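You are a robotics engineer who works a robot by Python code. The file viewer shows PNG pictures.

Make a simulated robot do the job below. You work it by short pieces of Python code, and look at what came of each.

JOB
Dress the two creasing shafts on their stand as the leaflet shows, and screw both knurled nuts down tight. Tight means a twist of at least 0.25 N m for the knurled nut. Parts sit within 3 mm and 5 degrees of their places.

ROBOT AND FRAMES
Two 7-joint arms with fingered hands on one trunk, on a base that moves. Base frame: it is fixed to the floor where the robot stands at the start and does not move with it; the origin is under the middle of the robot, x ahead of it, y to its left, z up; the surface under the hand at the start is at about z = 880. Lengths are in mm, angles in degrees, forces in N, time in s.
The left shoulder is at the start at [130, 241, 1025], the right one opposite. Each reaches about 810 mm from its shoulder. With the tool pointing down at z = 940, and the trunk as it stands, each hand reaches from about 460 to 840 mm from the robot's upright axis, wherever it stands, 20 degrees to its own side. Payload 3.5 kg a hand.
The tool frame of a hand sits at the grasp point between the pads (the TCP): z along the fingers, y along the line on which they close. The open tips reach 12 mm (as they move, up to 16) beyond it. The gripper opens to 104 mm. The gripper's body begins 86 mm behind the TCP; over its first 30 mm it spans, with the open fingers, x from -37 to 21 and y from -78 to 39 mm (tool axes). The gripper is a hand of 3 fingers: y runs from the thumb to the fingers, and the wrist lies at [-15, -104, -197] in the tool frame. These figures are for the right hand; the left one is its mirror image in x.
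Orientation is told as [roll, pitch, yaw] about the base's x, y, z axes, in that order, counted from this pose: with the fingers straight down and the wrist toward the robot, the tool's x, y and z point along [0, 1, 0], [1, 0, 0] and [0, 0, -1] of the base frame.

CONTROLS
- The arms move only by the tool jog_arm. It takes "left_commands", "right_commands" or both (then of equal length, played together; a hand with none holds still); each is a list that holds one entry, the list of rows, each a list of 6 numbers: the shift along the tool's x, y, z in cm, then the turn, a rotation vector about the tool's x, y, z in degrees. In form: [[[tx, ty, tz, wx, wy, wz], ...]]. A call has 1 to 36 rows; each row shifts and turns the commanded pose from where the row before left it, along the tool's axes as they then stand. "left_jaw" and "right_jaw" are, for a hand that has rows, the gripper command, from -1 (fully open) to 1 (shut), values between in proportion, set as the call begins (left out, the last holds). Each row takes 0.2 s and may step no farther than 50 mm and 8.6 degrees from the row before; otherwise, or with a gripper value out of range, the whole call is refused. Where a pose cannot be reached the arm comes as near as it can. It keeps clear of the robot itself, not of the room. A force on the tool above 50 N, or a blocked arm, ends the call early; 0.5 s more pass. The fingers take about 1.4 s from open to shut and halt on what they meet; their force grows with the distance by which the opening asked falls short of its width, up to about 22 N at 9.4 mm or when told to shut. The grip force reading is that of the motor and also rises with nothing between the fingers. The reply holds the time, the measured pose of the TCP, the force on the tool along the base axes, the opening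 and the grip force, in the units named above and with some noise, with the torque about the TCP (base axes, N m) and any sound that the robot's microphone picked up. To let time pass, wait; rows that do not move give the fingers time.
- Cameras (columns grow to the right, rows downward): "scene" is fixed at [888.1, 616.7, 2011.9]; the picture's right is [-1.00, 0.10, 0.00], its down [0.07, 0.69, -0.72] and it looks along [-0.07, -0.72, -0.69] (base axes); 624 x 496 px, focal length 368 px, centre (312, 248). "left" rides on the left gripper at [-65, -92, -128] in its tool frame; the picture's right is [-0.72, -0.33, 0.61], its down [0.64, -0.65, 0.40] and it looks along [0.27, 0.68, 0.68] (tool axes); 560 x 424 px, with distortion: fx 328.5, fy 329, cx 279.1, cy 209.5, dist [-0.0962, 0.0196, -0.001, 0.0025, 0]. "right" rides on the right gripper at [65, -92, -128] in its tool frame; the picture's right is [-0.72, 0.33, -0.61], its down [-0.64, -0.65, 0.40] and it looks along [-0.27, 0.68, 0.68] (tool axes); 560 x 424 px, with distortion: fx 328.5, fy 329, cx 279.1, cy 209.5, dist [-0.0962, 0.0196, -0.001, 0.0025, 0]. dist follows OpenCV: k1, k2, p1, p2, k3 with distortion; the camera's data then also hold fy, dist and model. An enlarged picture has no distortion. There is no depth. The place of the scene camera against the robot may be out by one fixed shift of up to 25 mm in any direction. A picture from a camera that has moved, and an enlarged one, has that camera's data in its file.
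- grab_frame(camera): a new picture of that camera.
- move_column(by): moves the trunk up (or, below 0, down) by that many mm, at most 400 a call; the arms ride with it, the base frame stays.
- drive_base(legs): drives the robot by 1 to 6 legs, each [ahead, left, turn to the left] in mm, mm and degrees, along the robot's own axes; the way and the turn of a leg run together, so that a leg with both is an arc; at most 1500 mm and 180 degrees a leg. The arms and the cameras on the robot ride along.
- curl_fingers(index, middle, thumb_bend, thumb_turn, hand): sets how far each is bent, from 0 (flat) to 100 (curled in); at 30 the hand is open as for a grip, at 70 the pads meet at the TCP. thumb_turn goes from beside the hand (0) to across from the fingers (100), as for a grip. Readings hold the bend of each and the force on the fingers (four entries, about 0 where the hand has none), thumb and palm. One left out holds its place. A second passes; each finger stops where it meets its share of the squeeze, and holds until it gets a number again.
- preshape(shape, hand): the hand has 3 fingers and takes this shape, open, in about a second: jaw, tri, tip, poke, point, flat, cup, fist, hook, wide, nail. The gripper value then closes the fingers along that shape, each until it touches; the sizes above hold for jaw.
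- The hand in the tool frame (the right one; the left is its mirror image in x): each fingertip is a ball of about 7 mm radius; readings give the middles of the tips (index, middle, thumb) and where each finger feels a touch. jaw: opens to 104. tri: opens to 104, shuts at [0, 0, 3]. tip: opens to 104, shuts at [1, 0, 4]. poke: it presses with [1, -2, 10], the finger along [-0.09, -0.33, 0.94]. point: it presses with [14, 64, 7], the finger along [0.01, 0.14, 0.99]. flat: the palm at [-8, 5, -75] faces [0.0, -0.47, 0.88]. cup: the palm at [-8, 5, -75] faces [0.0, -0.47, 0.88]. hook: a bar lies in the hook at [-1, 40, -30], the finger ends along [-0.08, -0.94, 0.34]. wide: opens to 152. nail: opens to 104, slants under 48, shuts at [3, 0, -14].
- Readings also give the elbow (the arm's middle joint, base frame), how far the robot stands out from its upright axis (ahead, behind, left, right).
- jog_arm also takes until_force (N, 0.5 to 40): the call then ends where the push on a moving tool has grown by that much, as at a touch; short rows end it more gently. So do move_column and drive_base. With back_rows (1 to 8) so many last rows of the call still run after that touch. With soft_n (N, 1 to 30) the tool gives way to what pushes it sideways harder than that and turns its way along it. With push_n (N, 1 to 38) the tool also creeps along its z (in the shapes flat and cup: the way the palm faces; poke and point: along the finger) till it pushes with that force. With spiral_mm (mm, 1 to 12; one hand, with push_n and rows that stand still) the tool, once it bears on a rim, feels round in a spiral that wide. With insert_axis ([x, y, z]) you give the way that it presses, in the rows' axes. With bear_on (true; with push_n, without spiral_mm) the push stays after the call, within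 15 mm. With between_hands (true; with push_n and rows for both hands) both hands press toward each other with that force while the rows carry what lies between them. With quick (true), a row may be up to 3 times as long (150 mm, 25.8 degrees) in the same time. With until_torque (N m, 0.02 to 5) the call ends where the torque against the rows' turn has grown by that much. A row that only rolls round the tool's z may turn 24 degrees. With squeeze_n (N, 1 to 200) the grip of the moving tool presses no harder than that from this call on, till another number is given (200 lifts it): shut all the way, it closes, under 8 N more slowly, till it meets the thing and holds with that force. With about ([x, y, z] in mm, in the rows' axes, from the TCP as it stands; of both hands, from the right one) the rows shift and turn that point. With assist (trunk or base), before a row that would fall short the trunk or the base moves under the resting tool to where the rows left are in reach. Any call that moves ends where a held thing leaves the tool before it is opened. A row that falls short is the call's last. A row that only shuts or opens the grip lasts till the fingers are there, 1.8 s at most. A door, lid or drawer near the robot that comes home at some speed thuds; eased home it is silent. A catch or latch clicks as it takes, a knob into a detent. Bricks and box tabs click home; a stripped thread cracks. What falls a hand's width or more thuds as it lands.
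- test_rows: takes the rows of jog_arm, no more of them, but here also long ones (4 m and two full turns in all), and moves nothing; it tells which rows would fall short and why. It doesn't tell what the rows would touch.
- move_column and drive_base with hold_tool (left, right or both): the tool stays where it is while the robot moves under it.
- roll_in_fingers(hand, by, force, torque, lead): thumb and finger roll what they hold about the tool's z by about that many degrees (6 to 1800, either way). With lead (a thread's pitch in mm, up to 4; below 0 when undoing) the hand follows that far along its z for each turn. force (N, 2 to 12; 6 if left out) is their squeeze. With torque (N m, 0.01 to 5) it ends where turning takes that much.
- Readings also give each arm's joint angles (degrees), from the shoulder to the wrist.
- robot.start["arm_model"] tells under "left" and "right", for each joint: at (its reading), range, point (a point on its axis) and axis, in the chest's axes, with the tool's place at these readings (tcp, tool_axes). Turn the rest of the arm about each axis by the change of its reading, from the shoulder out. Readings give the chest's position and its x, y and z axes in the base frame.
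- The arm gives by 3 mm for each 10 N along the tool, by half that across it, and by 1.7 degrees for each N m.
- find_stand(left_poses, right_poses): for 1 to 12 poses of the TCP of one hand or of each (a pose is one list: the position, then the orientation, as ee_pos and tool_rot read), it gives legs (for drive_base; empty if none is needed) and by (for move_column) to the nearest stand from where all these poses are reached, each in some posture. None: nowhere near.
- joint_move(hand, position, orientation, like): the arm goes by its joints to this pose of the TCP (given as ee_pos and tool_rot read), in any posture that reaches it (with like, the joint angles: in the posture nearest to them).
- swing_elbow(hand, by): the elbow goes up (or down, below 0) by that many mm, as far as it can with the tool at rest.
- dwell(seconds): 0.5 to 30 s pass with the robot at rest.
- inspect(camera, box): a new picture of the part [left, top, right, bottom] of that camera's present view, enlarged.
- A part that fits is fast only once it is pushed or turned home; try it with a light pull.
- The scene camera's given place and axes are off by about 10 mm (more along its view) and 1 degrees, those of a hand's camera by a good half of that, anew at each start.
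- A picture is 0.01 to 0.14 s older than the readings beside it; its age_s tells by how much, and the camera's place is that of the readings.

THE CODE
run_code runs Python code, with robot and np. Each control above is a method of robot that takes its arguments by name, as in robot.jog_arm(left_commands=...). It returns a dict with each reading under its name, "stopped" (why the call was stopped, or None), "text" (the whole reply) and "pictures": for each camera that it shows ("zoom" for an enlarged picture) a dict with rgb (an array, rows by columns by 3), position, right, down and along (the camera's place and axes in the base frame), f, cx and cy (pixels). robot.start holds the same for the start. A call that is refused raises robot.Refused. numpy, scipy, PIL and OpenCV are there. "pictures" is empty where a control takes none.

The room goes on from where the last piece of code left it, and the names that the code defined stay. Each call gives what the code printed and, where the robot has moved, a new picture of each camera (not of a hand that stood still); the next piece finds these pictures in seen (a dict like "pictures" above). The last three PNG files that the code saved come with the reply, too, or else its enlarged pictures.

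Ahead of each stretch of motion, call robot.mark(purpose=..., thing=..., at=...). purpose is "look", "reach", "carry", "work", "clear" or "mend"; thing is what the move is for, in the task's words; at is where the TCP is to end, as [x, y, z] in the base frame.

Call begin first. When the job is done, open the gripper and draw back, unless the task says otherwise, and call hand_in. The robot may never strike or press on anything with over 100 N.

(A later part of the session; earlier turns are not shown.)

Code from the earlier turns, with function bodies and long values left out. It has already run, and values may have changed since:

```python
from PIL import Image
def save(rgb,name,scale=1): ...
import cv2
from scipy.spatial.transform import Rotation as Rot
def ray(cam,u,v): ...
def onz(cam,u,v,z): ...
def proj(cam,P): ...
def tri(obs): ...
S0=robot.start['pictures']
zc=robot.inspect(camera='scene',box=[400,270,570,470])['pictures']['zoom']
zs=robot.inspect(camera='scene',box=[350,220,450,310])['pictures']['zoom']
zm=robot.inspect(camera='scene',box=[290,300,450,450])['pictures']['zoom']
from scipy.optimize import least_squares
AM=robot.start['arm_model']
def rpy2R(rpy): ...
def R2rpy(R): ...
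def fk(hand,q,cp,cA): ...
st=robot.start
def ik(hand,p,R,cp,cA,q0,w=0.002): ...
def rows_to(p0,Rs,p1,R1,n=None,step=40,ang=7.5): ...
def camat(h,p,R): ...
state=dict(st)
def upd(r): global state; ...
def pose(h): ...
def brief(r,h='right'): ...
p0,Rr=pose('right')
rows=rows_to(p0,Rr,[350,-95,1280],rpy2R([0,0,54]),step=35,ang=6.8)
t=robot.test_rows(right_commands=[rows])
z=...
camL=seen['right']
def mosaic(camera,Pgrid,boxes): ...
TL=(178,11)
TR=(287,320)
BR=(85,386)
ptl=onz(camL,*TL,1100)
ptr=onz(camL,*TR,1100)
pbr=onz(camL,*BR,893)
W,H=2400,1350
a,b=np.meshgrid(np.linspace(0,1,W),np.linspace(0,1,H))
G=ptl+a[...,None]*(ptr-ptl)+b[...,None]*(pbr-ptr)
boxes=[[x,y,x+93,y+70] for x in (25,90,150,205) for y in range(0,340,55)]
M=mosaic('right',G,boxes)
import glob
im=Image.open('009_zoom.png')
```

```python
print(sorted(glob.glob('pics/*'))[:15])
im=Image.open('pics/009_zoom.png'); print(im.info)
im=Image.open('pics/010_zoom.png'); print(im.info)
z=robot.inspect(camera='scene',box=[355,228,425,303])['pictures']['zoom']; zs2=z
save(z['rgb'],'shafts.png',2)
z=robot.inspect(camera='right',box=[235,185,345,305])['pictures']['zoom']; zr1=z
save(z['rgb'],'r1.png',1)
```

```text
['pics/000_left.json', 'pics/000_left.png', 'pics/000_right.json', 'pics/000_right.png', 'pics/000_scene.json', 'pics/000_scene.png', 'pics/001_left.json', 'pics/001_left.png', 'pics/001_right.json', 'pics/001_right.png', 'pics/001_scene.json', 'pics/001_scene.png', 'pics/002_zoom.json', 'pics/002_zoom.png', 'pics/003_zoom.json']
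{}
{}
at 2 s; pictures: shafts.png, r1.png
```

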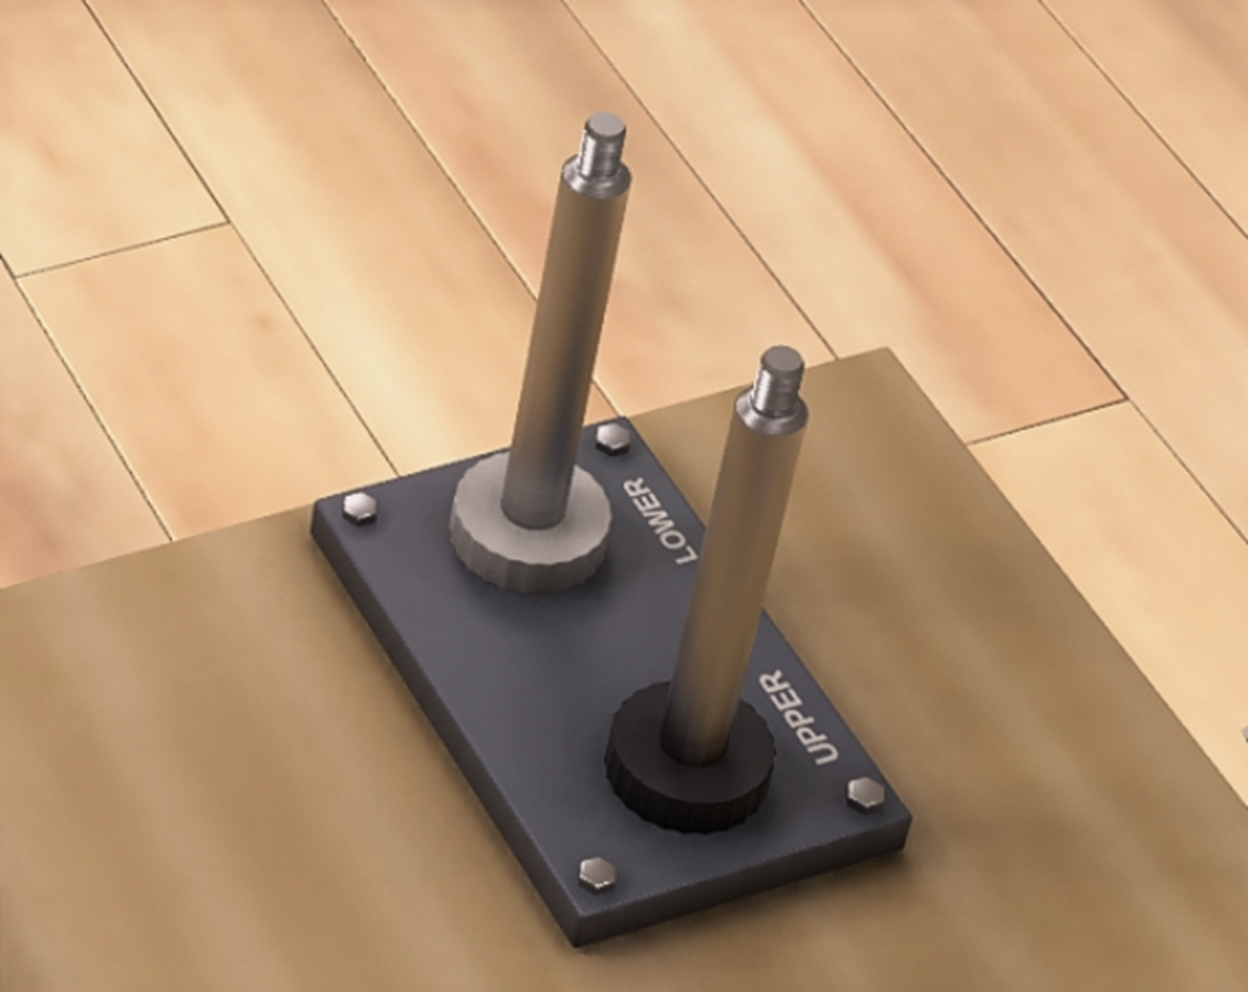

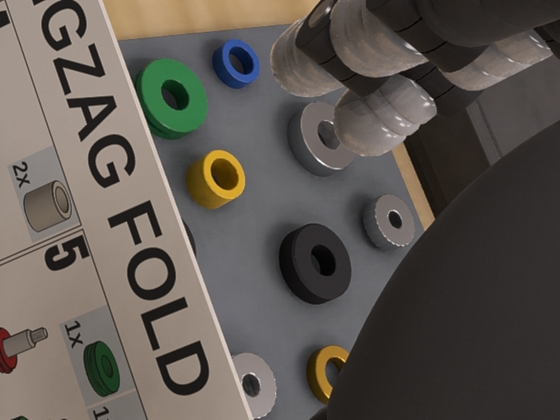

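```python
import json
def loadpic(n):
    j=json.load(open(f'pics/{n}.json')); j={k:(np.array(v) if isinstance(v,list) else v) for k,v in j.items()}
    j['rgb']=np.array(Image.open(f'pics/{n}.png').convert('RGB')); return j
zr0=loadpic('009_zoom'); zl0=loadpic('010_zoom'); print({k:v for k,v in zr0.items() if k!='rgb'})
P_s=dict(brassA=(249,86),redA=(331,75),whiteA=(282,121),redB=(166,135),yellowA=(110,156),greyA=(400,144),nutA=(309,171),brassB=(236,186),brassC=(168,204),brassD=(430,218),blackA=(375,241),blackB=(247,249),nutB=(175,287),yellowB=(333,291),greenA=(502,298),greyB=(233,344),greenB=(371,348),whiteB=(443,334),blueA=(313,394),blueB=(222,430))
P_r=dict(blueB=(43,22),greyB=(83,71),nutB=(155,90),yellowB=(35,133),blackB=(131,135),brassC=(208,141),yellowA=(263,143),brassB=(181,177),redB=(251,180),blackA=(31,193),nutA=(141,215),whiteA=(191,229),brassA=(241,253),greyA=(84,296),redA=(197,309))
P_l=dict(yellowA=(385,54),redB=(437,62),brassC=(382,103),brassB=(434,122),whiteA=(525,99),nutB=(323,145),blackB=(382,159),nutA=(494,149),greyB=(309,193),blueB=(260,218),blueA=(309,249),yellowB=(388,222),blackA=(464,228),greenB=(365,267),whiteB=(404,308),greenA=(495,347),brassD=(541,257))
P_r1=dict(greenB=(175,95),blueA=(238,61),yellowB=(224,173),blackB=(323,260),nutB=(394,218),nutA=(252,384))
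def corr(cam,x):
    # x: shift (camera axes, mm), rotation (camera axes, deg)
    A=np.stack([cam['right'],cam['down'],cam['along']],1).astype(float)
    U,_,Vt=np.linalg.svd(A); A=U@Vt
    A2=A@Rot.from_rotvec(np.radians(x[3:6])).as_matrix()
    c=dict(cam); c['position']=np.array(cam['position'])+A@x[:3]; c['right'],c['down'],c['along']=A2.T
    return c
OBS=[]
for cid,cam,D in [('scene',zm,P_s),('right',zr0,P_r),('left',zl0,P_l),('right',zr1,P_r1)]:
    for n,uv in D.items(): OBS.append((cid,cam,n,uv,1.0))
OBS+=[('scene',zm,'m1',(62,128),1.),('right',zr0,'m1',(302,161),1.),('left',zl0,'m1',(397,24),1.),
      ('scene',zm,'m4',(194,483),1.),('left',zl0,'m4',(236,226),1.),('right',zr0,'m4',(38,1),2.),
      ('scene',zm,'m2',(374,31),1.),('right',zr0,'m2',(208,394),1.),
      ('scene',zm,'m3',(564,338),1.),('left',S0['left'],'m3',(547,350),1.),
      ('scene',zc,'TL',(455,362),1.5),('right',camL,'TL',TL,1.),('scene',zc,'TR',(194,33),1.5),('right',camL,'TR',TR,1.),
      ('scene',zs2,'bolt1',(360/2,506/2),1.5),('right',S0['right'],'bolt1',(165,366),1.)]
OBS[-2]=('scene',zs2,'bolt1',(597/2,871/2),1.5)
# right fingertips seen by the scene camera at start
Rr0=rpy2R(st['right_tool_rot']); ft=np.array(st['right_ee_pos'])+np.array(st['right_fingertips'])@Rr0.T
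print(proj(zs,ft))
def BA(OBS,fixed={},X0=None,verbose=True,extra=None):
    names=sorted({o[2] for o in OBS if o[2] not in fixed}); ci={'scene':0,'right':1,'left':2}
    P0=[]
    for n in names:
        ob=[(o[1],*o[3]) for o in OBS if o[2]==n]; P0.append(tri(ob)[0])
    x0=np.r_[np.zeros(18),np.ravel(P0)]
    def f(x):
        P=dict(zip(names,x[18:].reshape(-1,3))); P.update(fixed); res=[];cache={}
        for cid,cam,n,uv,s in OBS:
            if id(cam) not in cache: cache[id(cam)]=corr(cam,x[6*ci[cid]:6*ci[cid]+6])
            res+=list((proj(cache[id(cam)],P[n])[0]-uv)/s)
        res+=list(x[:3]/18)+list(x[3:6]/0.8)+list(x[6:9]/4)+list(x[9:12]/0.5)+list(x[12:15]/4)+list(x[15:18]/0.5)
        if extra: res+=list(extra(P))
        return np.array(res)
    s=least_squares(f,x0,loss='soft_l1')
    P=dict(zip(names,s.x[18:].reshape(-1,3)))
    CC={k:s.x[6*i:6*i+6] for k,i in ci.items()}
    if verbose:
        r=f(s.x)[:2*len(OBS)].reshape(-1,2); print('rms',np.sqrt((r**2).mean()),[(o[0],o[2],rr) for o,rr in zip(OBS,r) if np.abs(rr).max()>2])
        with np.printoptions(precision=2): print(CC)
    return P,CC
P,CC=BA(OBS,extra=lambda P:[(P['m1'][2]-P[k][2])/1 for k in('m2','m3','m4')]+[(P['TL'][2]-P['TR'][2])/2])
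for n in P: print(n,P[n])
print(proj(corr(zs,CC['scene']),ft))
```

```text
{'position': array([ 439.7, -128.6, 1377.1]), 'right': array([ 0.3, -0.7,  0.6]), 'down': array([-0.7, -0.6, -0.4]), 'along': array([ 0.7, -0.3, -0.7]), 'f': 405.9, 'cx': 398.3, 'cy': 229.4, 'age_s': 0.026}
[[219.7 119.1]
 [211.2 101.5]
 [420.2  96.1]]
rms 0.5455075080734945 [('right', 'whiteA', array([2.7, 0.3])), ('left', 'm3', array([-1.1,  2.2]))]
{'scene': array([-17.07,  -0.19,  29.26,  -0.02,  -0.6 ,  -0.39]), 'right': array([ 1.64,  0.46, -3.36,  0.55, -0.43,  0.19]), 'left': array([-0.82,  0.42,  6.36, -0.16,  0.26,  0.04])}
TL [ 360.4  302.3 1147. ]
TR [ 465.  -103.2 1146.4]
blackA [615.   50.8 906.5]
blackB [738.1  47.2 905.9]
blueA [701.5 183.5 901.4]
blueB [785.7 206.3 902.7]
bolt1 [ 544.3 -263.8  906.5]
brassA [ 705.3 -137.4  899.8]
brassB [737.5 -22.3 900.2]
brassC [807.1  -8.3 900.9]
brassD [554.8  28.5 900.3]
greenA [511.9 114.9 905.4]
greenB [642.2 149.2 903.9]
greyA [564.9 -52.3 904.6]
greyB [765.2 135.9 906.2]
m1 [ 906.8 -112.5  887.6]
m2 [ 554.4 -206.5  887.8]
m3 [460.6 147.4 887.3]
m4 [813.4 241.5 887.8]
nutA [663.7 -28.8 906.7]
nutB [811.1  79.  907.2]
redA [ 616.3 -141.   903.6]
redB [800.5 -83.1 903.7]
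whiteA [681.1 -79.5 919.9]
whiteB [578.9 148.7 918.3]
yellowA [859.8 -59.1 911.6]
yellowB [666.1  97.3 909.9]
[[284.1 120.8]
 [275.  102.6]
 [490.7  98.5]]
at 2 s; pictures: none, as the robot has not moved
```

```python
zs2c=corr(zs2,CC['scene']); zcc=corr(zc,CC['scene']); zsc=corr(zs,CC['scene'])
def vert(cam,xy,u,v):
    o,d=ray(cam,u,v); t=(np.array(xy)-o[:2])@d[:2]/(d[:2]@d[:2]); p=o+t*d; return p,np.linalg.norm(p[:2]-xy)
for n,b,tp,sh in [('lower',(531,508),(605,126),(596,176)),('upper',(691,741),(782,359),(771,411))]:
    for zb in (912,916,920):
        pb=onz(zs2c,b[0]/2,b[1]/2,zb); print(n,pb,vert(zs2c,pb[:2],tp[0]/2,tp[1]/2),vert(zs2c,pb[:2],sh[0]/2,sh[1]/2))
for n,uv,z in [('platecorner top',(578,920),901),('plate bot',(577,946),886),('pc2',(913,818),901),('pc3',(315,502),901),('pc4',(623,418),901),('tablecorner',(888,347),886)]:
    print(n,onz(zs2c,uv[0]/2,uv[1]/2,z))
for n,(u,v) in dict(base_far_r=(125,161),base_far_l=(322,467),base_near_l=(457,405),tab=(478,416),tab2=(545,496)).items():
    print(n,onz(zcc,u,v,888))
cLc=corr(camL,CC['right'])
print('BR',onz(cLc,85,386,890),'table edge',onz(cLc,62,424,886),onz(cLc,27,212,886))
th=np.radians(14.7); U=np.array([np.cos(th),np.sin(th)]); V=np.array([-np.sin(th),np.cos(th)])
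for n in P: print(n,np.round([P[n][:2]@U,P[n][:2]@V]),end='; ')
```

```text
lower [ 533.  -400.7  912. ] (array([ 532.6, -400.6, 1069.1]), np.float64(0.3620406693959086)) (array([ 532.5, -400.6, 1049.9]), np.float64(0.5065203898903164))
lower [ 534.3 -397.1  916. ] (array([ 534. , -396.9, 1072.5]), np.float64(0.3606995767772213)) (array([ 533.9, -396.9, 1053.4]), np.float64(0.5046441068826373))
lower [ 535.7 -393.4  920. ] (array([ 535.4, -393.3, 1076. ]), np.float64(0.35935848415853405)) (array([ 535.2, -393.2, 1056.9]), np.float64(0.5027678238749977))
upper [ 507.5 -304.7  912. ] (array([ 507.2, -304.6, 1069. ]), np.float64(0.36019136299555954)) (array([ 506.9, -304.5, 1049.2]), np.float64(0.6714027451304595))
upper [ 508.9 -301.4  916. ] (array([ 508.6, -301.3, 1072.4]), np.float64(0.3588571206878503)) (array([ 508.3, -301.1, 1052.6]), np.float64(0.6689156950785012))
upper [ 510.4 -298.1  920. ] (array([ 510.1, -297.9, 1075.8]), np.float64(0.3575228783800891)) (array([ 509.8, -297.8, 1056.1]), np.float64(0.666428645026439))
platecorner top [ 552. -251.  901.]
plate bot [ 549.7 -253.3  886. ]
pc2 [ 446.6 -279.5  901. ]
pc3 [ 595.1 -419.2  901. ]
pc4 [ 491.7 -446.7  901. ]
tablecorner [ 393.1 -485.1  886. ]
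base_far_r [506.  -91.6 888. ]
base_far_l [398.6 308.2 888. ]
base_near_l [216.9 259.2 888. ]
tab [199.5 272.6 888. ]
tab2 [172.8 355.9 888. ]
BR [ 321.1 -139.7  890. ] table edge [ 296.1 -180.3  886. ] [232.3  99.6 886. ]
TL [425. 201.]; TR [ 424. -218.]; blackA [ 608. -107.]; blackB [ 726. -142.]; blueA [725.  -1.]; blueB [812.   0.]; bolt1 [ 460. -393.]; brassA [ 647. -312.]; brassB [ 708. -209.]; brassC [ 779. -213.]; brassD [ 544. -113.]; greenA [524. -19.]; greenB [659. -19.]; greyA [ 533. -194.]; greyB [775. -63.]; m1 [ 849. -339.]; m2 [ 484. -340.]; m3 [483.  26.]; m4 [848.  27.]; nutA [ 635. -196.]; nutB [ 805. -129.]; redA [ 560. -293.]; redB [ 753. -283.]; whiteA [ 639. -250.]; whiteB [598.  -3.]; yellowA [ 817. -275.]; yellowB [669. -75.];
at 2 s; pictures: none, as the robot has not moved
```

```python
sc=corr(S0['scene'],CC['scene'])
def uvz(p): return np.array([p[:2]@U,p[:2]@V,p[2]])
def xyz(u,v,z): return np.r_[u*U+v*V,z]
for n,(a,b,z) in dict(farleg1=(168,280,0),farleg2=(304,247,0),cart1=(478,215,0),cart2=(520,262,0),wall=(624,290,0),wall2=(600,250,0),bench=(443,232,0),white=(155,283,0),machine_c=(265,289,900),machine_c2=(265,289,950),table_c=(273,292,886),table_c2=(409,254,886)).items():
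    p=onz(sc,a,b,z); print(n,p,uvz(p))
print('machine corner',tri([(sc,265,289),(corr(S0['right'],CC['right']),301,181)]))
z=robot.inspect(camera='scene',box=[230,140,560,400])['pictures']['zoom']
z=robot.inspect(camera='right',box=[0,220,200,424])['pictures']['zoom']
z=robot.inspect(camera='scene',box=[470,330,590,450])['pictures']['zoom']
print(proj(sc,[[0,0,0],[0,0,300],[0,0,600],[0,0,886],[111,0,1031]]))
```

```text
farleg1 [ 1791.3 -1243.1     0. ] [ 1417.2 -1657.      0. ]
farleg2 [  792.  -1501.6     0. ] [  385.  -1653.5     0. ]
cart1 [ -734.5 -1770.9     0. ] [-1159.8 -1526.5     0. ]
cart2 [ -817.2 -1195.7     0. ] [-1093.9  -949.2     0. ]
wall [-1406.   -870.6     0. ] [-1580.9  -485.3     0. ]
wall2 [-1500.2 -1266.4     0. ] [-1772.4  -844.2     0. ]
bench [ -357.3 -1580.2     0. ] [ -746.6 -1437.8     0. ]
white [ 1878.3 -1222.1     0. ] [ 1506.7 -1658.8     0. ]
machine_c [1008.1 -333.5  900. ] [ 890.5 -578.4  900. ]
machine_c2 [1003.3 -291.1  950. ] [ 896.6 -536.1  950. ]
table_c [ 978.5 -327.6  886. ] [ 863.3 -565.2  886. ]
table_c2 [ 396.8 -486.8  886. ] [ 260.3 -571.6  886. ]
machine corner (array([1006.5, -313.2,  929.1]), array([3.4, 3.4]))
[[481.  441.4]
 [502.  417.4]
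 [529.1 386.4]
 [563.3 347.3]
 [551.1 325. ]]
at 2 s; pictures: 057_zoom.png, 058_zoom.png, 059_zoom.png
```

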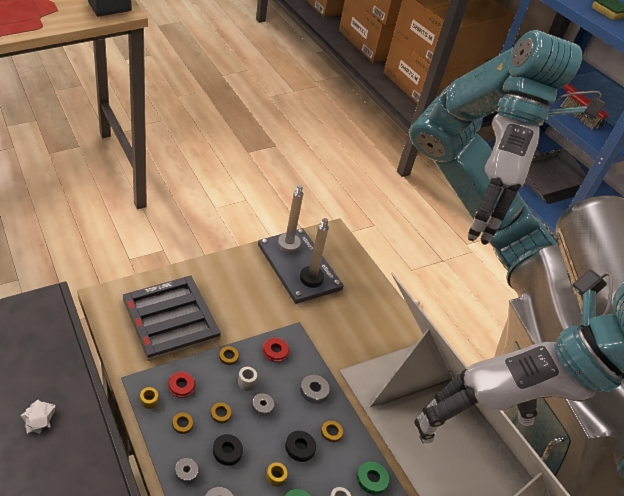

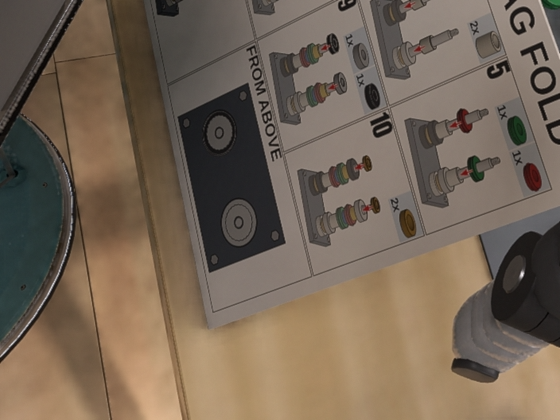

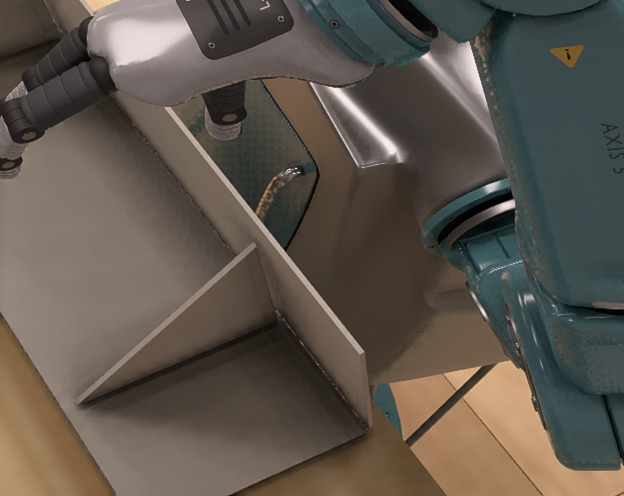

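```python
names=[n for n in P_s]
SH={'upper':np.array([508.5,-302.5,1071.]),'lower':np.array([534,-398.5,1071.])}
def fkfast_setup(hand):
    m=AM[hand]; pts=np.array(m['point']); ax=np.array(m['axis']); ax/=np.linalg.norm(ax,axis=1)[:,None]
    Ks=[np.array([[0,-a[2],a[1]],[a[2],0,-a[0]],[-a[1],a[0],0]]) for a in ax]
    T0=np.array(m['tool_axes']).T; u_,_,vt=np.linalg.svd(T0); T0=u_@vt
    return pts,ax,Ks,np.array(m['at']),np.array(m['tcp']),T0
FS={h:fkfast_setup(h) for h in('left','right')}
def fkj(hand,q,cp,C):
    pts,ax,Ks,at,tcp,T0=FS[hand]; R=C.copy(); t=np.array(cp,float); Ps=np.zeros((7,3));As=np.zeros((7,3))
    for i in range(7):
        Ps[i]=R@pts[i]+t; As[i]=R@ax[i]; a=np.radians(q[i]-at[i])
        Ri=np.eye(3)+np.sin(a)*Ks[i]+(1-np.cos(a))*Ks[i]@Ks[i]
        t=R@(pts[i]-Ri@pts[i])+t; R=R@Ri
    p=R@tcp+t; J=np.zeros((6,7)); J[:3]=np.cross(As,p-Ps).T; J[3:]=As.T*200
    return p,R@T0,Ps,J
RNG=np.array(AM['right']['range']); MID=RNG.mean(1); HALF=(RNG[:,1]-RNG[:,0])/2
def ik2(p,R,cp,C,q0,it=60,k=0.3,hand='right'):
    q=np.array(q0,float)
    for i in range(it):
        pp,T,Ps,J=fkj(hand,q,cp,C)
        e=np.r_[p-pp,Rot.from_matrix(R@T.T).as_rotvec()*200]
        Jp=J.T@np.linalg.inv(J@J.T+25*np.eye(6))
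        g=-((q-MID)/HALF)**3*k*(i<it-8)
        dq=np.degrees(Jp@e+(np.eye(7)-Jp@J)@g*0.3)
        dq*=min(1,15/ (np.abs(dq).max()+1e-9))
        q=np.clip(q+dq,RNG[:,0],RNG[:,1])
    pp,T,Ps,J=fkj(hand,q,cp,C)
    return q,np.linalg.norm(np.r_[p-pp,Rot.from_matrix(R@T.T).as_rotvec()*200]),Ps
def evalstand(u,v,hd,zc_,verbose=True):
    cp=xyz(u,v,zc_); C=Rot.from_euler('z',hd,degrees=True).as_matrix(); S=cp+C@[20,-240.5,0]
    T=[(n,np.r_[P[n][:2],900]) for n in('blueB','greenA','whiteB','greyA','redA','yellowA','brassA','redB')]+[(n+str(z),np.r_[SH[n][:2],z]) for n in SH for z in(1000,1110)]
    print('stand',u,v,hd,zc_,'S',uvz(S))
    for n,p in T:
        az=np.degrees(np.arctan2(*(p-S)[1::-1])); out=[]
        for dy in(0,30,60):
            q,e,Ps=ik2(p,rpy2R([0,0,az+dy]),cp,C,[60,40,-30,80,40,-60,10])
            out.append('%3d:e%3.0f m%3.0f ez%4.0f'%(dy,e,(HALF-abs(q-MID)).min(),Ps[3,2]))
            if dy==30: qq=q
        print('%10s az%4.0f d%4.0f '%(n,az-hd,np.linalg.norm((p-S)[:2])),' | '.join(out),np.round(qq))
evalstand(560,-815,150,1250)
evalstand(600,-815,150,1300)
```

```text
stand 560 -815 150 1250 S [ 715. -630. 1250.]
     blueB az -54 d 638    0:e  0 m 45 ez1142 |  30:e  0 m 22 ez1151 |  60:e 60 m  7 ez1181 [ 39.  61.  -8.  24.  71. -51. -35.]
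    greenA az -28 d 640    0:e  0 m 43 ez1119 |  30:e  0 m 17 ez1156 |  60:e 53 m 15 ez1166 [ 62.  37. -24.  19.  62. -52. -40.]
    whiteB az -35 d 638    0:e  0 m 45 ez1121 |  30:e  0 m 22 ez1148 |  60:e 53 m 16 ez1165 [ 56.  45. -21.  24.  63. -52. -36.]
     greyA az -23 d 472    0:e  0 m 39 ez1112 |  30:e  0 m 46 ez1135 |  60:e  0 m 58 ez1120 [ 18.  67. -29.  98.  58. -48.  15.]
      redA az -21 d 371    0:e  0 m 16 ez1143 |  30:e  0 m 22 ez1202 |  60:e  0 m 33 ez1195 [ -1.  83. -28. 122.  42. -40.  44.]
   yellowA az -61 d 369    0:e  0 m 16 ez1012 |  30:e  0 m 22 ez1015 |  60:e  0 m 30 ez1328 [-34.  21.  57. 122.  42. -74.   1.]
    brassA az -33 d 325    0:e  0 m  7 ez1084 |  30:e  0 m 13 ez1295 |  60:e  0 m 24 ez1317 [ 14. 103. -61. 131.  11. -31.  90.]
      redB az -52 d 349    0:e  0 m 12 ez1023 |  30:e  0 m 18 ez1023 |  60:e  0 m 29 ez1325 [-35.  25.  48. 126.  42. -73.   4.]
 upper1000 az  10 d 365    0:e  0 m  7 ez1128 |  30:e  0 m 13 ez1135 |  60:e  0 m 25 ez1138 [ 44.  58. -49. 131.  59. -70.  23.]
 upper1110 az  10 d 365    0:e  0 m  7 ez1230 |  30:e  0 m 13 ez1205 |  60:e  0 m 25 ez1195 [ 69.  59. -53. 131.  77. -78.  28.]
 lower1000 az  25 d 319    0:e 20 m  0 ez1117 |  30:e  0 m  3 ez1124 |  60:e  0 m 15 ez1130 [ 49.  51. -58. 141.  57. -73.  25.]
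 lower1110 az  25 d 319    0:e 17 m  0 ez1256 |  30:e  0 m  4 ez1213 |  60:e  0 m 15 ez1197 [ 76.  52. -60. 140.  79. -77.  32.]
stand 600 -815 150 1300 S [ 755. -630. 1300.]
     blueB az -51 d 633    0:e  0 m 37 ez1166 |  30:e 14 m  3 ez1205 |  60:e 78 m  1 ez1216 [ 52.  52. -12.   5.  72. -45. -51.]
    greenA az -25 d 653    0:e  3 m  5 ez1201 |  30:e 39 m 15 ez1185 |  60:e 85 m 15 ez1193 [ 59.  33. -36.  17.  72. -46. -42.]
    whiteB az -31 d 646    0:e  0 m 23 ez1173 |  30:e 32 m  1 ez1209 |  60:e 80 m 15 ez1194 [ 64.  35. -29.   3.  73. -44. -52.]
     greyA az -18 d 489    0:e  0 m 49 ez1121 |  30:e  0 m 56 ez1142 |  60:e  0 m 57 ez1137 [ 23.  56. -33.  88.  56. -47.   6.]
      redA az -15 d 389    0:e  0 m 26 ez1132 |  30:e  0 m 32 ez1172 |  60:e  0 m 44 ez1169 [  7.  67. -33. 112.  42. -43.  27.]
   yellowA az -55 d 360    0:e  0 m 21 ez1072 |  30:e  0 m 26 ez1073 |  60:e  0 m 35 ez1325 [-37.  24.  45. 118.  40. -62.   3.]
    brassA az -27 d 336    0:e  0 m 16 ez1193 |  30:e  0 m 22 ez1269 |  60:e  0 m 32 ez1275 [-14.  88. -31. 122.  16. -33.  73.]
      redB az -45 d 346    0:e  0 m 18 ez1098 |  30:e  0 m 24 ez1092 |  60:e  0 m 34 ez1323 [-38.  32.  34. 120.  39. -59.   8.]
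 upper1000 az  13 d 399    0:e  0 m 17 ez1132 |  30:e  0 m 24 ez1149 |  60:e  0 m 36 ez1158 [ 41.  49. -52. 120.  53. -67.  16.]
 upper1110 az  13 d 399    0:e  0 m 13 ez1232 |  30:e  0 m 20 ez1219 |  60:e  0 m 32 ez1217 [ 62.  52. -56. 124.  68. -75.  23.]
 lower1000 az  27 d 357    0:e  0 m  8 ez1115 |  30:e  0 m 14 ez1136 |  60:e  0 m 26 ez1150 [ 43.  43. -60. 130.  50. -70.  17.]
 lower1110 az  27 d 357    0:e  0 m  4 ez1245 |  30:e  0 m 10 ez1222 |  60:e  0 m 22 ez1216 [ 67.  45. -63. 134.  69. -75.  27.]
at 2 s; pictures: none, as the robot has not moved
```

```python
robot.mark(purpose='reach',thing='brass spacer (stand at the free end of the table)',at=[700,-140,1050])
r=upd(robot.move_column(by=220));print(r['text'])
```

```text
time_s: 5.4
left_ee_pos: [517.7, 232.1, 1504.6]
left_tool_rot: [-0.1, -0.2, -0.1]
left_ft_force: [-0.7, -1.1, -0.5]
left_wrist_torque: [-0.01, -0.01, -0.04]
left_width: 103.3
left_finger_force: 0.2
left_shape: jaw
left_bend: [30.0, 30.0, 30.0, 97.0]
left_finger forces: [0.0, 0.2, 0.0, 0.1, 0.0, 0.0]
left_fingertips: [[-5.9, 57.8, 3.4], [11.0, 59.9, 3.7], [0.0, -59.9, 1.7]]
left_joint angles: [139.2, 9.9, -48.5, 25.1, 52.7, -112.8, 10.0]
left_elbow: [258.9, 272.8, 1468.6]
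right_ee_pos: [350.7, -95.8, 1499.3]
right_tool_rot: [0.2, 0.2, 53.8]
right_ft_force: [-0.1, 1.0, -0.7]
right_wrist_torque: [-0.03, 0.02, 0.0]
right_width: 103.6
right_finger_force: 0.1
right_shape: jaw
right_bend: [30.0, 30.0, 30.0, 97.0]
right_finger forces: [0.0, 0.0, 0.1, 0.1, 0.0, 0.0]
right_fingertips: [[6.3, 57.8, 2.7], [-10.4, 58.4, 4.4], [-0.8, -59.2, 2.2]]
right_joint angles: [134.9, 17.8, -46.0, 66.6, 104.1, -115.4, 17.2]
right_elbow: [268.3, -311.7, 1452.3]
trunk travel left (down, up): [-345.0, 409.0]
robot x, y, heading: [-1.0, -1.6, -0.1]
stands out: [594.0, 240.0, 340.0, 390.0]
chest position: [33.6, 0.2, 1249.5]
chest axes: [[0.9954, 0.0, -0.0954], [0.0, 1.0, 0.0002], [0.0954, -0.0002, 0.9954]]
at 5 s; pictures: scene, right, left
```

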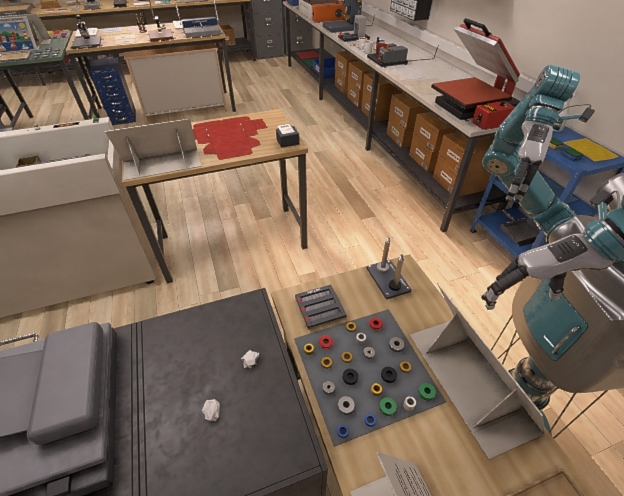

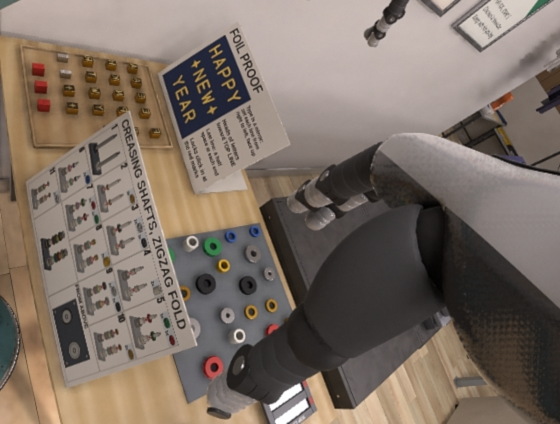

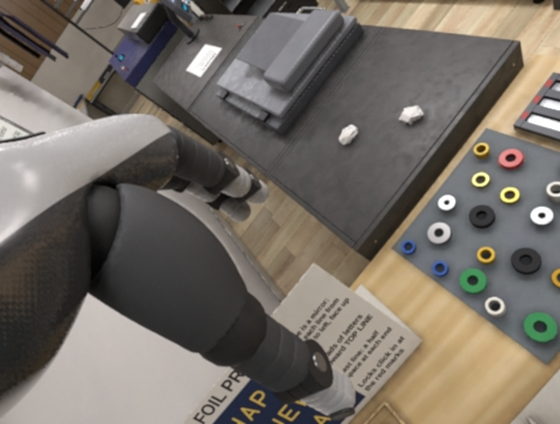

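```python
V2=dict(seen)
BRp=np.array([321.1,-139.7,890.])
W,H=1500,1000
a,b=np.meshgrid(np.linspace(0,0.55,W),np.linspace(0.4,1,H))
G=P['TL']+a[...,None]*(P['TR']-P['TL'])+b[...,None]*(BRp-P['TR'])
M2=mosaic('right',G,[[x,y,x+93,y+70] for x in (10,70) for y in (130,185,240)])
save(M2,'leaf2.png',0.8)
zr2=robot.inspect(camera='right',box=[140,215,300,410])['pictures']['zoom']; save(zr2['rgb'],'zr2.png',1.6)
zl2=robot.inspect(camera='left',box=[385,120,560,375])['pictures']['zoom']; save(zl2['rgb'],'zl2.png',1.6)
```

```text
at 5 s; pictures: leaf2.png, zr2.png, zl2.png
```

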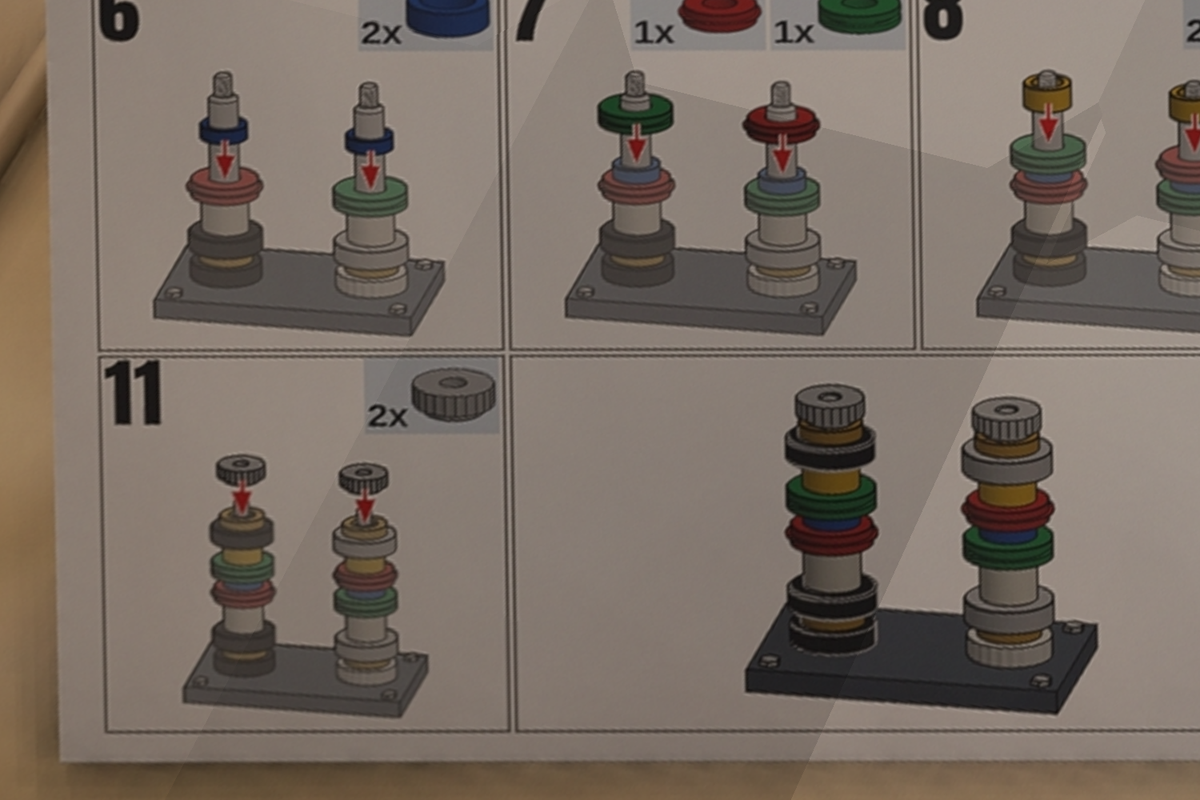

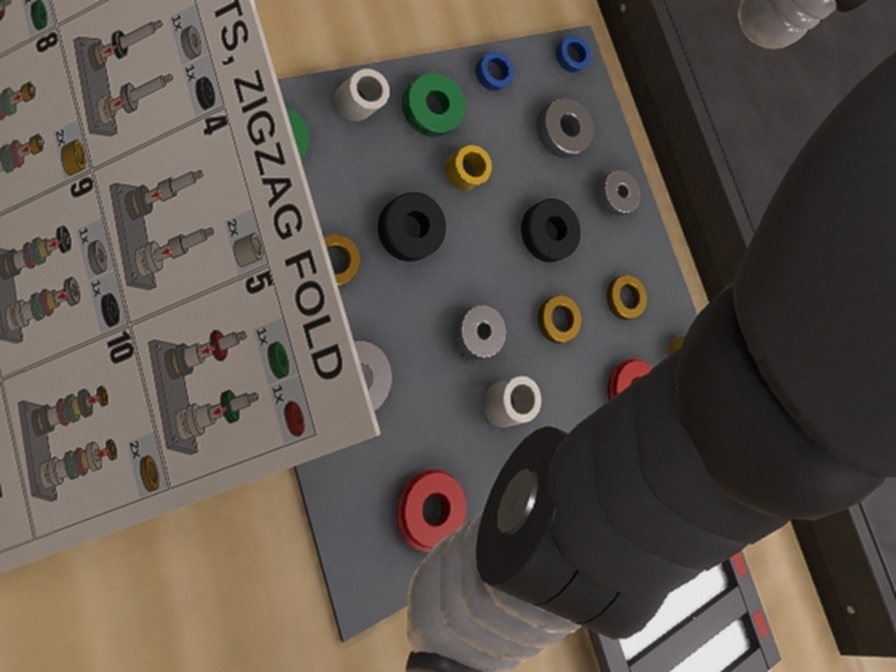

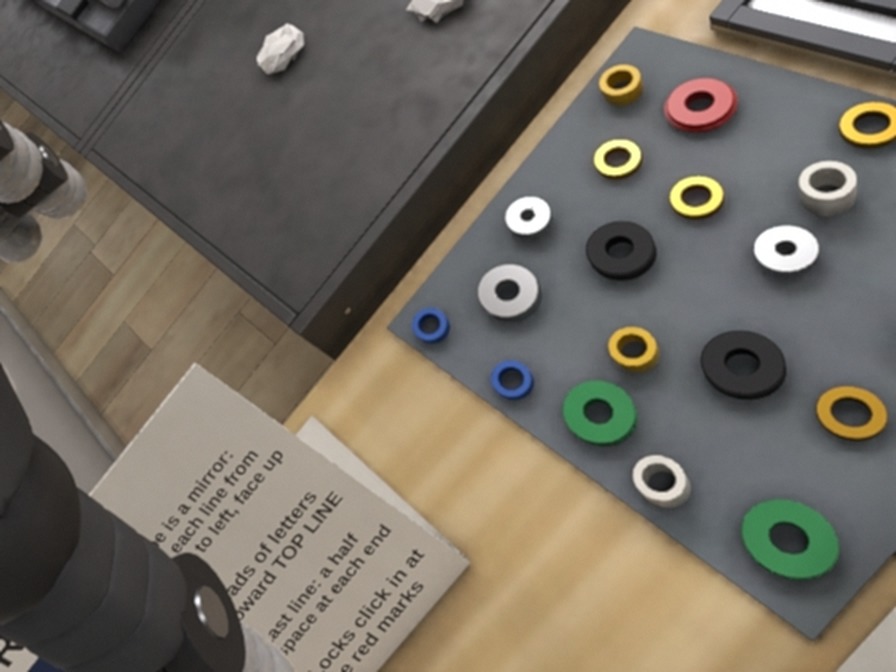

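```python
def legto(a,b):
    th_=np.radians(b[2]-a[2]); d=Rot.from_euler('z',-a[2],degrees=True).as_matrix()[:2,:2]@(np.array(b[:2])-a[:2])
    Vm=np.eye(2) if abs(th_)<1e-6 else np.array([[np.sin(th_),-(1-np.cos(th_))],[1-np.cos(th_),np.sin(th_)]])/th_
    return list(np.linalg.solve(Vm,d))+[b[2]-a[2]]
def simlegs(a,legs):
    a=np.array(a,float);out=[a.copy()]
    for l in legs:
        for i in range(100):
            a[2]+=l[2]/200; a[:2]+=Rot.from_euler('z',a[2],degrees=True).as_matrix()[:2,:2]@np.array(l[:2])/100; a[2]+=l[2]/200; out.append(a.copy())
    return np.array(out)
a0=np.array(state['robot x, y, heading'])
wp=[a0,np.r_[xyz(-90,-570,0)[:2],15],np.r_[xyz(258,-925,0)[:2],112],np.r_[xyz(600,-826,0)[:2],150]]
legs=[[float(round(x,1)) for x in legto(wp[i],wp[i+1])] for i in range(3)]
print(legs)
tr=simlegs(a0,legs); uu=tr[:,:2]@U; vv=tr[:,:2]@V
d=np.hypot(np.maximum(0,250-uu),np.maximum(0,-570-vv))
print(np.c_[uu,vv,tr[:,2],d][::15])
```

```text
[[-16.2, -577.0, 15.1], [-42.8, -560.2, 97.0], [-63.9, -357.0, 38.0]]
[[  -1.4   -1.3   -0.1  251.4]
 [ -24.2  -84.8    2.2  274.2]
 [ -43.7 -169.2    4.4  293.7]
 [ -59.8 -254.2    6.7  309.8]
 [ -72.6 -339.9    9.   322.6]
 [ -82.  -425.9   11.2  332. ]
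 [ -87.9 -512.3   13.5  337.9]
 [ -90.8 -598.1   19.8  342. ]
 [ -79.  -681.3   34.4  347.3]
 [ -46.7 -758.9   48.9  351.7]
 [   4.  -825.9   63.5  354.9]
 [  70.  -877.9   78.   356.7]
 [ 146.9 -911.8   92.6  357. ]
 [ 229.9 -925.2  107.1  355.8]
 [ 294.3 -925.6  115.8  355.6]
 [ 348.5 -922.   121.5  352. ]
 [ 402.1 -913.   127.2  343. ]
 [ 454.6 -898.7  132.9  328.7]
 [ 505.4 -879.3  138.6  309.3]
 [ 554.  -855.   144.3  285. ]
 [ 600.  -825.9  150.   255.9]]
at 5 s; pictures: none, as the robot has not moved
```

```python
r=upd(robot.drive_base(legs=legs));print(r['text'])
print(uvz(np.r_[r['robot x, y, heading'][:2],0]))
```

```text
time_s: 15.0
left_ee_pos: [227.4, -582.0, 1504.9]
left_tool_rot: [0.0, 0.2, 150.1]
left_ft_force: [-0.4, -0.4, -0.4]
left_wrist_torque: [-0.03, 0.0, -0.03]
left_width: 103.3
left_finger_force: 0.1
left_shape: jaw
left_bend: [30.0, 30.0, 30.0, 97.0]
left_finger forces: [0.0, 0.1, 0.0, 0.0, 0.0, 0.0]
left_fingertips: [[-5.9, 57.8, 3.4], [11.0, 59.9, 3.7], [0.0, -59.9, 1.7]]
left_joint angles: [139.9, 9.1, -48.9, 23.0, 52.5, -112.4, 9.0]
left_elbow: [436.9, -739.9, 1470.8]
right_ee_pos: [534.0, -381.1, 1500.9]
right_tool_rot: [0.2, 0.2, -156.1]
right_ft_force: [-0.4, -0.3, 0.7]
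right_wrist_torque: [0.0, 0.0, 0.02]
right_width: 103.6
right_finger_force: 0.0
right_shape: jaw
right_bend: [30.0, 30.0, 30.0, 97.0]
right_finger forces: [0.1, 0.0, 0.1, 0.0, 0.0, 0.0]
right_fingertips: [[6.3, 57.8, 2.7], [-10.4, 58.4, 4.4], [-0.8, -59.2, 2.2]]
right_joint angles: [135.0, 17.6, -46.0, 66.4, 104.1, -115.4, 17.1]
right_elbow: [713.1, -235.3, 1450.7]
trunk travel left (down, up): [-344.0, 410.0]
robot x, y, heading: [792.4, -634.4, 150.1]
stands out: [593.0, 240.0, 335.0, 390.0]
chest position: [763.0, -620.1, 1249.1]
chest axes: [[-0.8636, 0.4952, -0.0949], [-0.4975, -0.8675, 0.0003], [-0.0822, 0.0475, 0.9955]]
cut short: leg 2
[ 605.5 -814.7    0. ]
at 15 s; pictures: scene, right, left
```

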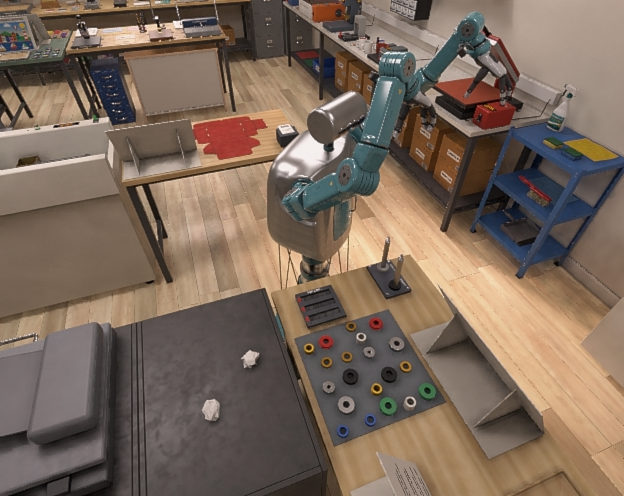

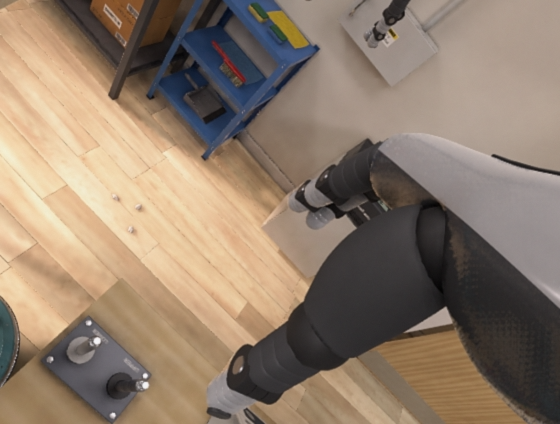

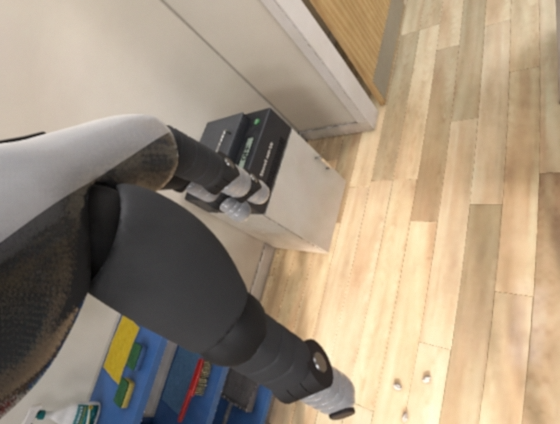

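```python
V3=dict(seen)
zr3=robot.inspect(camera='right',box=[35,310,165,424])['pictures']['zoom']; save(zr3['rgb'],'zr3.png',2)
from scipy.ndimage import map_coordinates, gaussian_filter
def circ(c,r,n=72,a0=0,a1=360):
    a=np.radians(np.linspace(a0,a1,n,endpoint=False)); return np.c_[c[0]+r*np.cos(a),c[1]+r*np.sin(a),np.full(n,c[2])],a
def edgefit(cam,c,r,search=2.5,fixr=False,n=90,it=3,mask=None):
    img=gaussian_filter(np.asarray(cam['rgb'],float),(0.8,0.8,0)); c=np.array(c,float); h,w,_=img.shape
    for k in range(it):
        s=np.linspace(-search,search,41); _,a=circ(c,r,n)
        Pp=np.stack([c[0]+(r+s[None])*np.cos(a)[:,None],c[1]+(r+s[None])*np.sin(a)[:,None],np.full((n,len(s)),c[2])],-1)
        uv=proj(cam,Pp.reshape(-1,3)).reshape(n,-1,2)
        ok=((uv[...,0]>1)&(uv[...,0]<w-2)&(uv[...,1]>1)&(uv[...,1]<h-2)).all(1)
        if mask is not None: ok&=mask(Pp[:,20])
        val=np.stack([map_coordinates(img[...,ch],[uv[...,1],uv[...,0]],order=1,mode='nearest') for ch in range(3)],-1)
        g=np.linalg.norm(np.gradient(val,axis=1),axis=2); g*=np.exp(-0.5*(s/search/1.2)**2)
        j=g.argmax(1); E=Pp[np.arange(n),j][:,:2]; wt=np.sqrt(np.minimum(g.max(1)/np.median(g.max(1)),1))*ok*(j>0)*(j<40)
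        if (wt>0).sum()<15: return c,r,9,0
        f=lambda x:(np.linalg.norm(E-x[:2],axis=1)-(r if fixr else x[2]))*wt
        sol=least_squares(f,[c[0],c[1],r],loss='cauchy',f_scale=0.25)
        c[:2]=sol.x[:2]; 
        if not fixr: r=sol.x[2]
        res=np.abs(np.linalg.norm(E-c[:2],axis=1)-r); search=max(1.0,search*0.6)
    return c,r,np.median(res[wt>0]),((res<0.4)&(wt>0)).mean()
def draw(cam,curves,name=None,scale=2,pts=None):
    im=np.ascontiguousarray(cv2.resize(np.asarray(cam['rgb']),None,fx=scale,fy=scale,interpolation=cv2.INTER_CUBIC))
    for Pc in curves:
        for u,v in (proj(cam,Pc)+0.5)*scale-0.5: cv2.circle(im,(int(round(u)),int(round(v))),1,(0,255,255),-1)
    if name: save(im,name)
    return im
# scene close-ups of each part
SZ={};tiles=[]
for n in names:
    u,v=proj(sc,P[n])[0]; z=robot.inspect(camera='scene',box=[int(u)-16,int(v)-12,int(u)+16,int(v)+14])['pictures']['zoom']; SZ[n]=z
    tiles.append(cv2.resize(z['rgb'],(312,248),interpolation=cv2.INTER_AREA))
save(np.vstack([np.hstack(tiles[i*5:i*5+5]) for i in range(4)]),'tiles.png'); print(names,z['f'])
```

```text
['brassA', 'redA', 'whiteA', 'redB', 'yellowA', 'greyA', 'nutA', 'brassB', 'brassC', 'brassD', 'blackA', 'blackB', 'nutB', 'yellowB', 'greenA', 'greyB', 'greenB', 'whiteB', 'blueA', 'blueB'] 5881.5
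at 15 s; pictures: zr3.png, tiles.png
```

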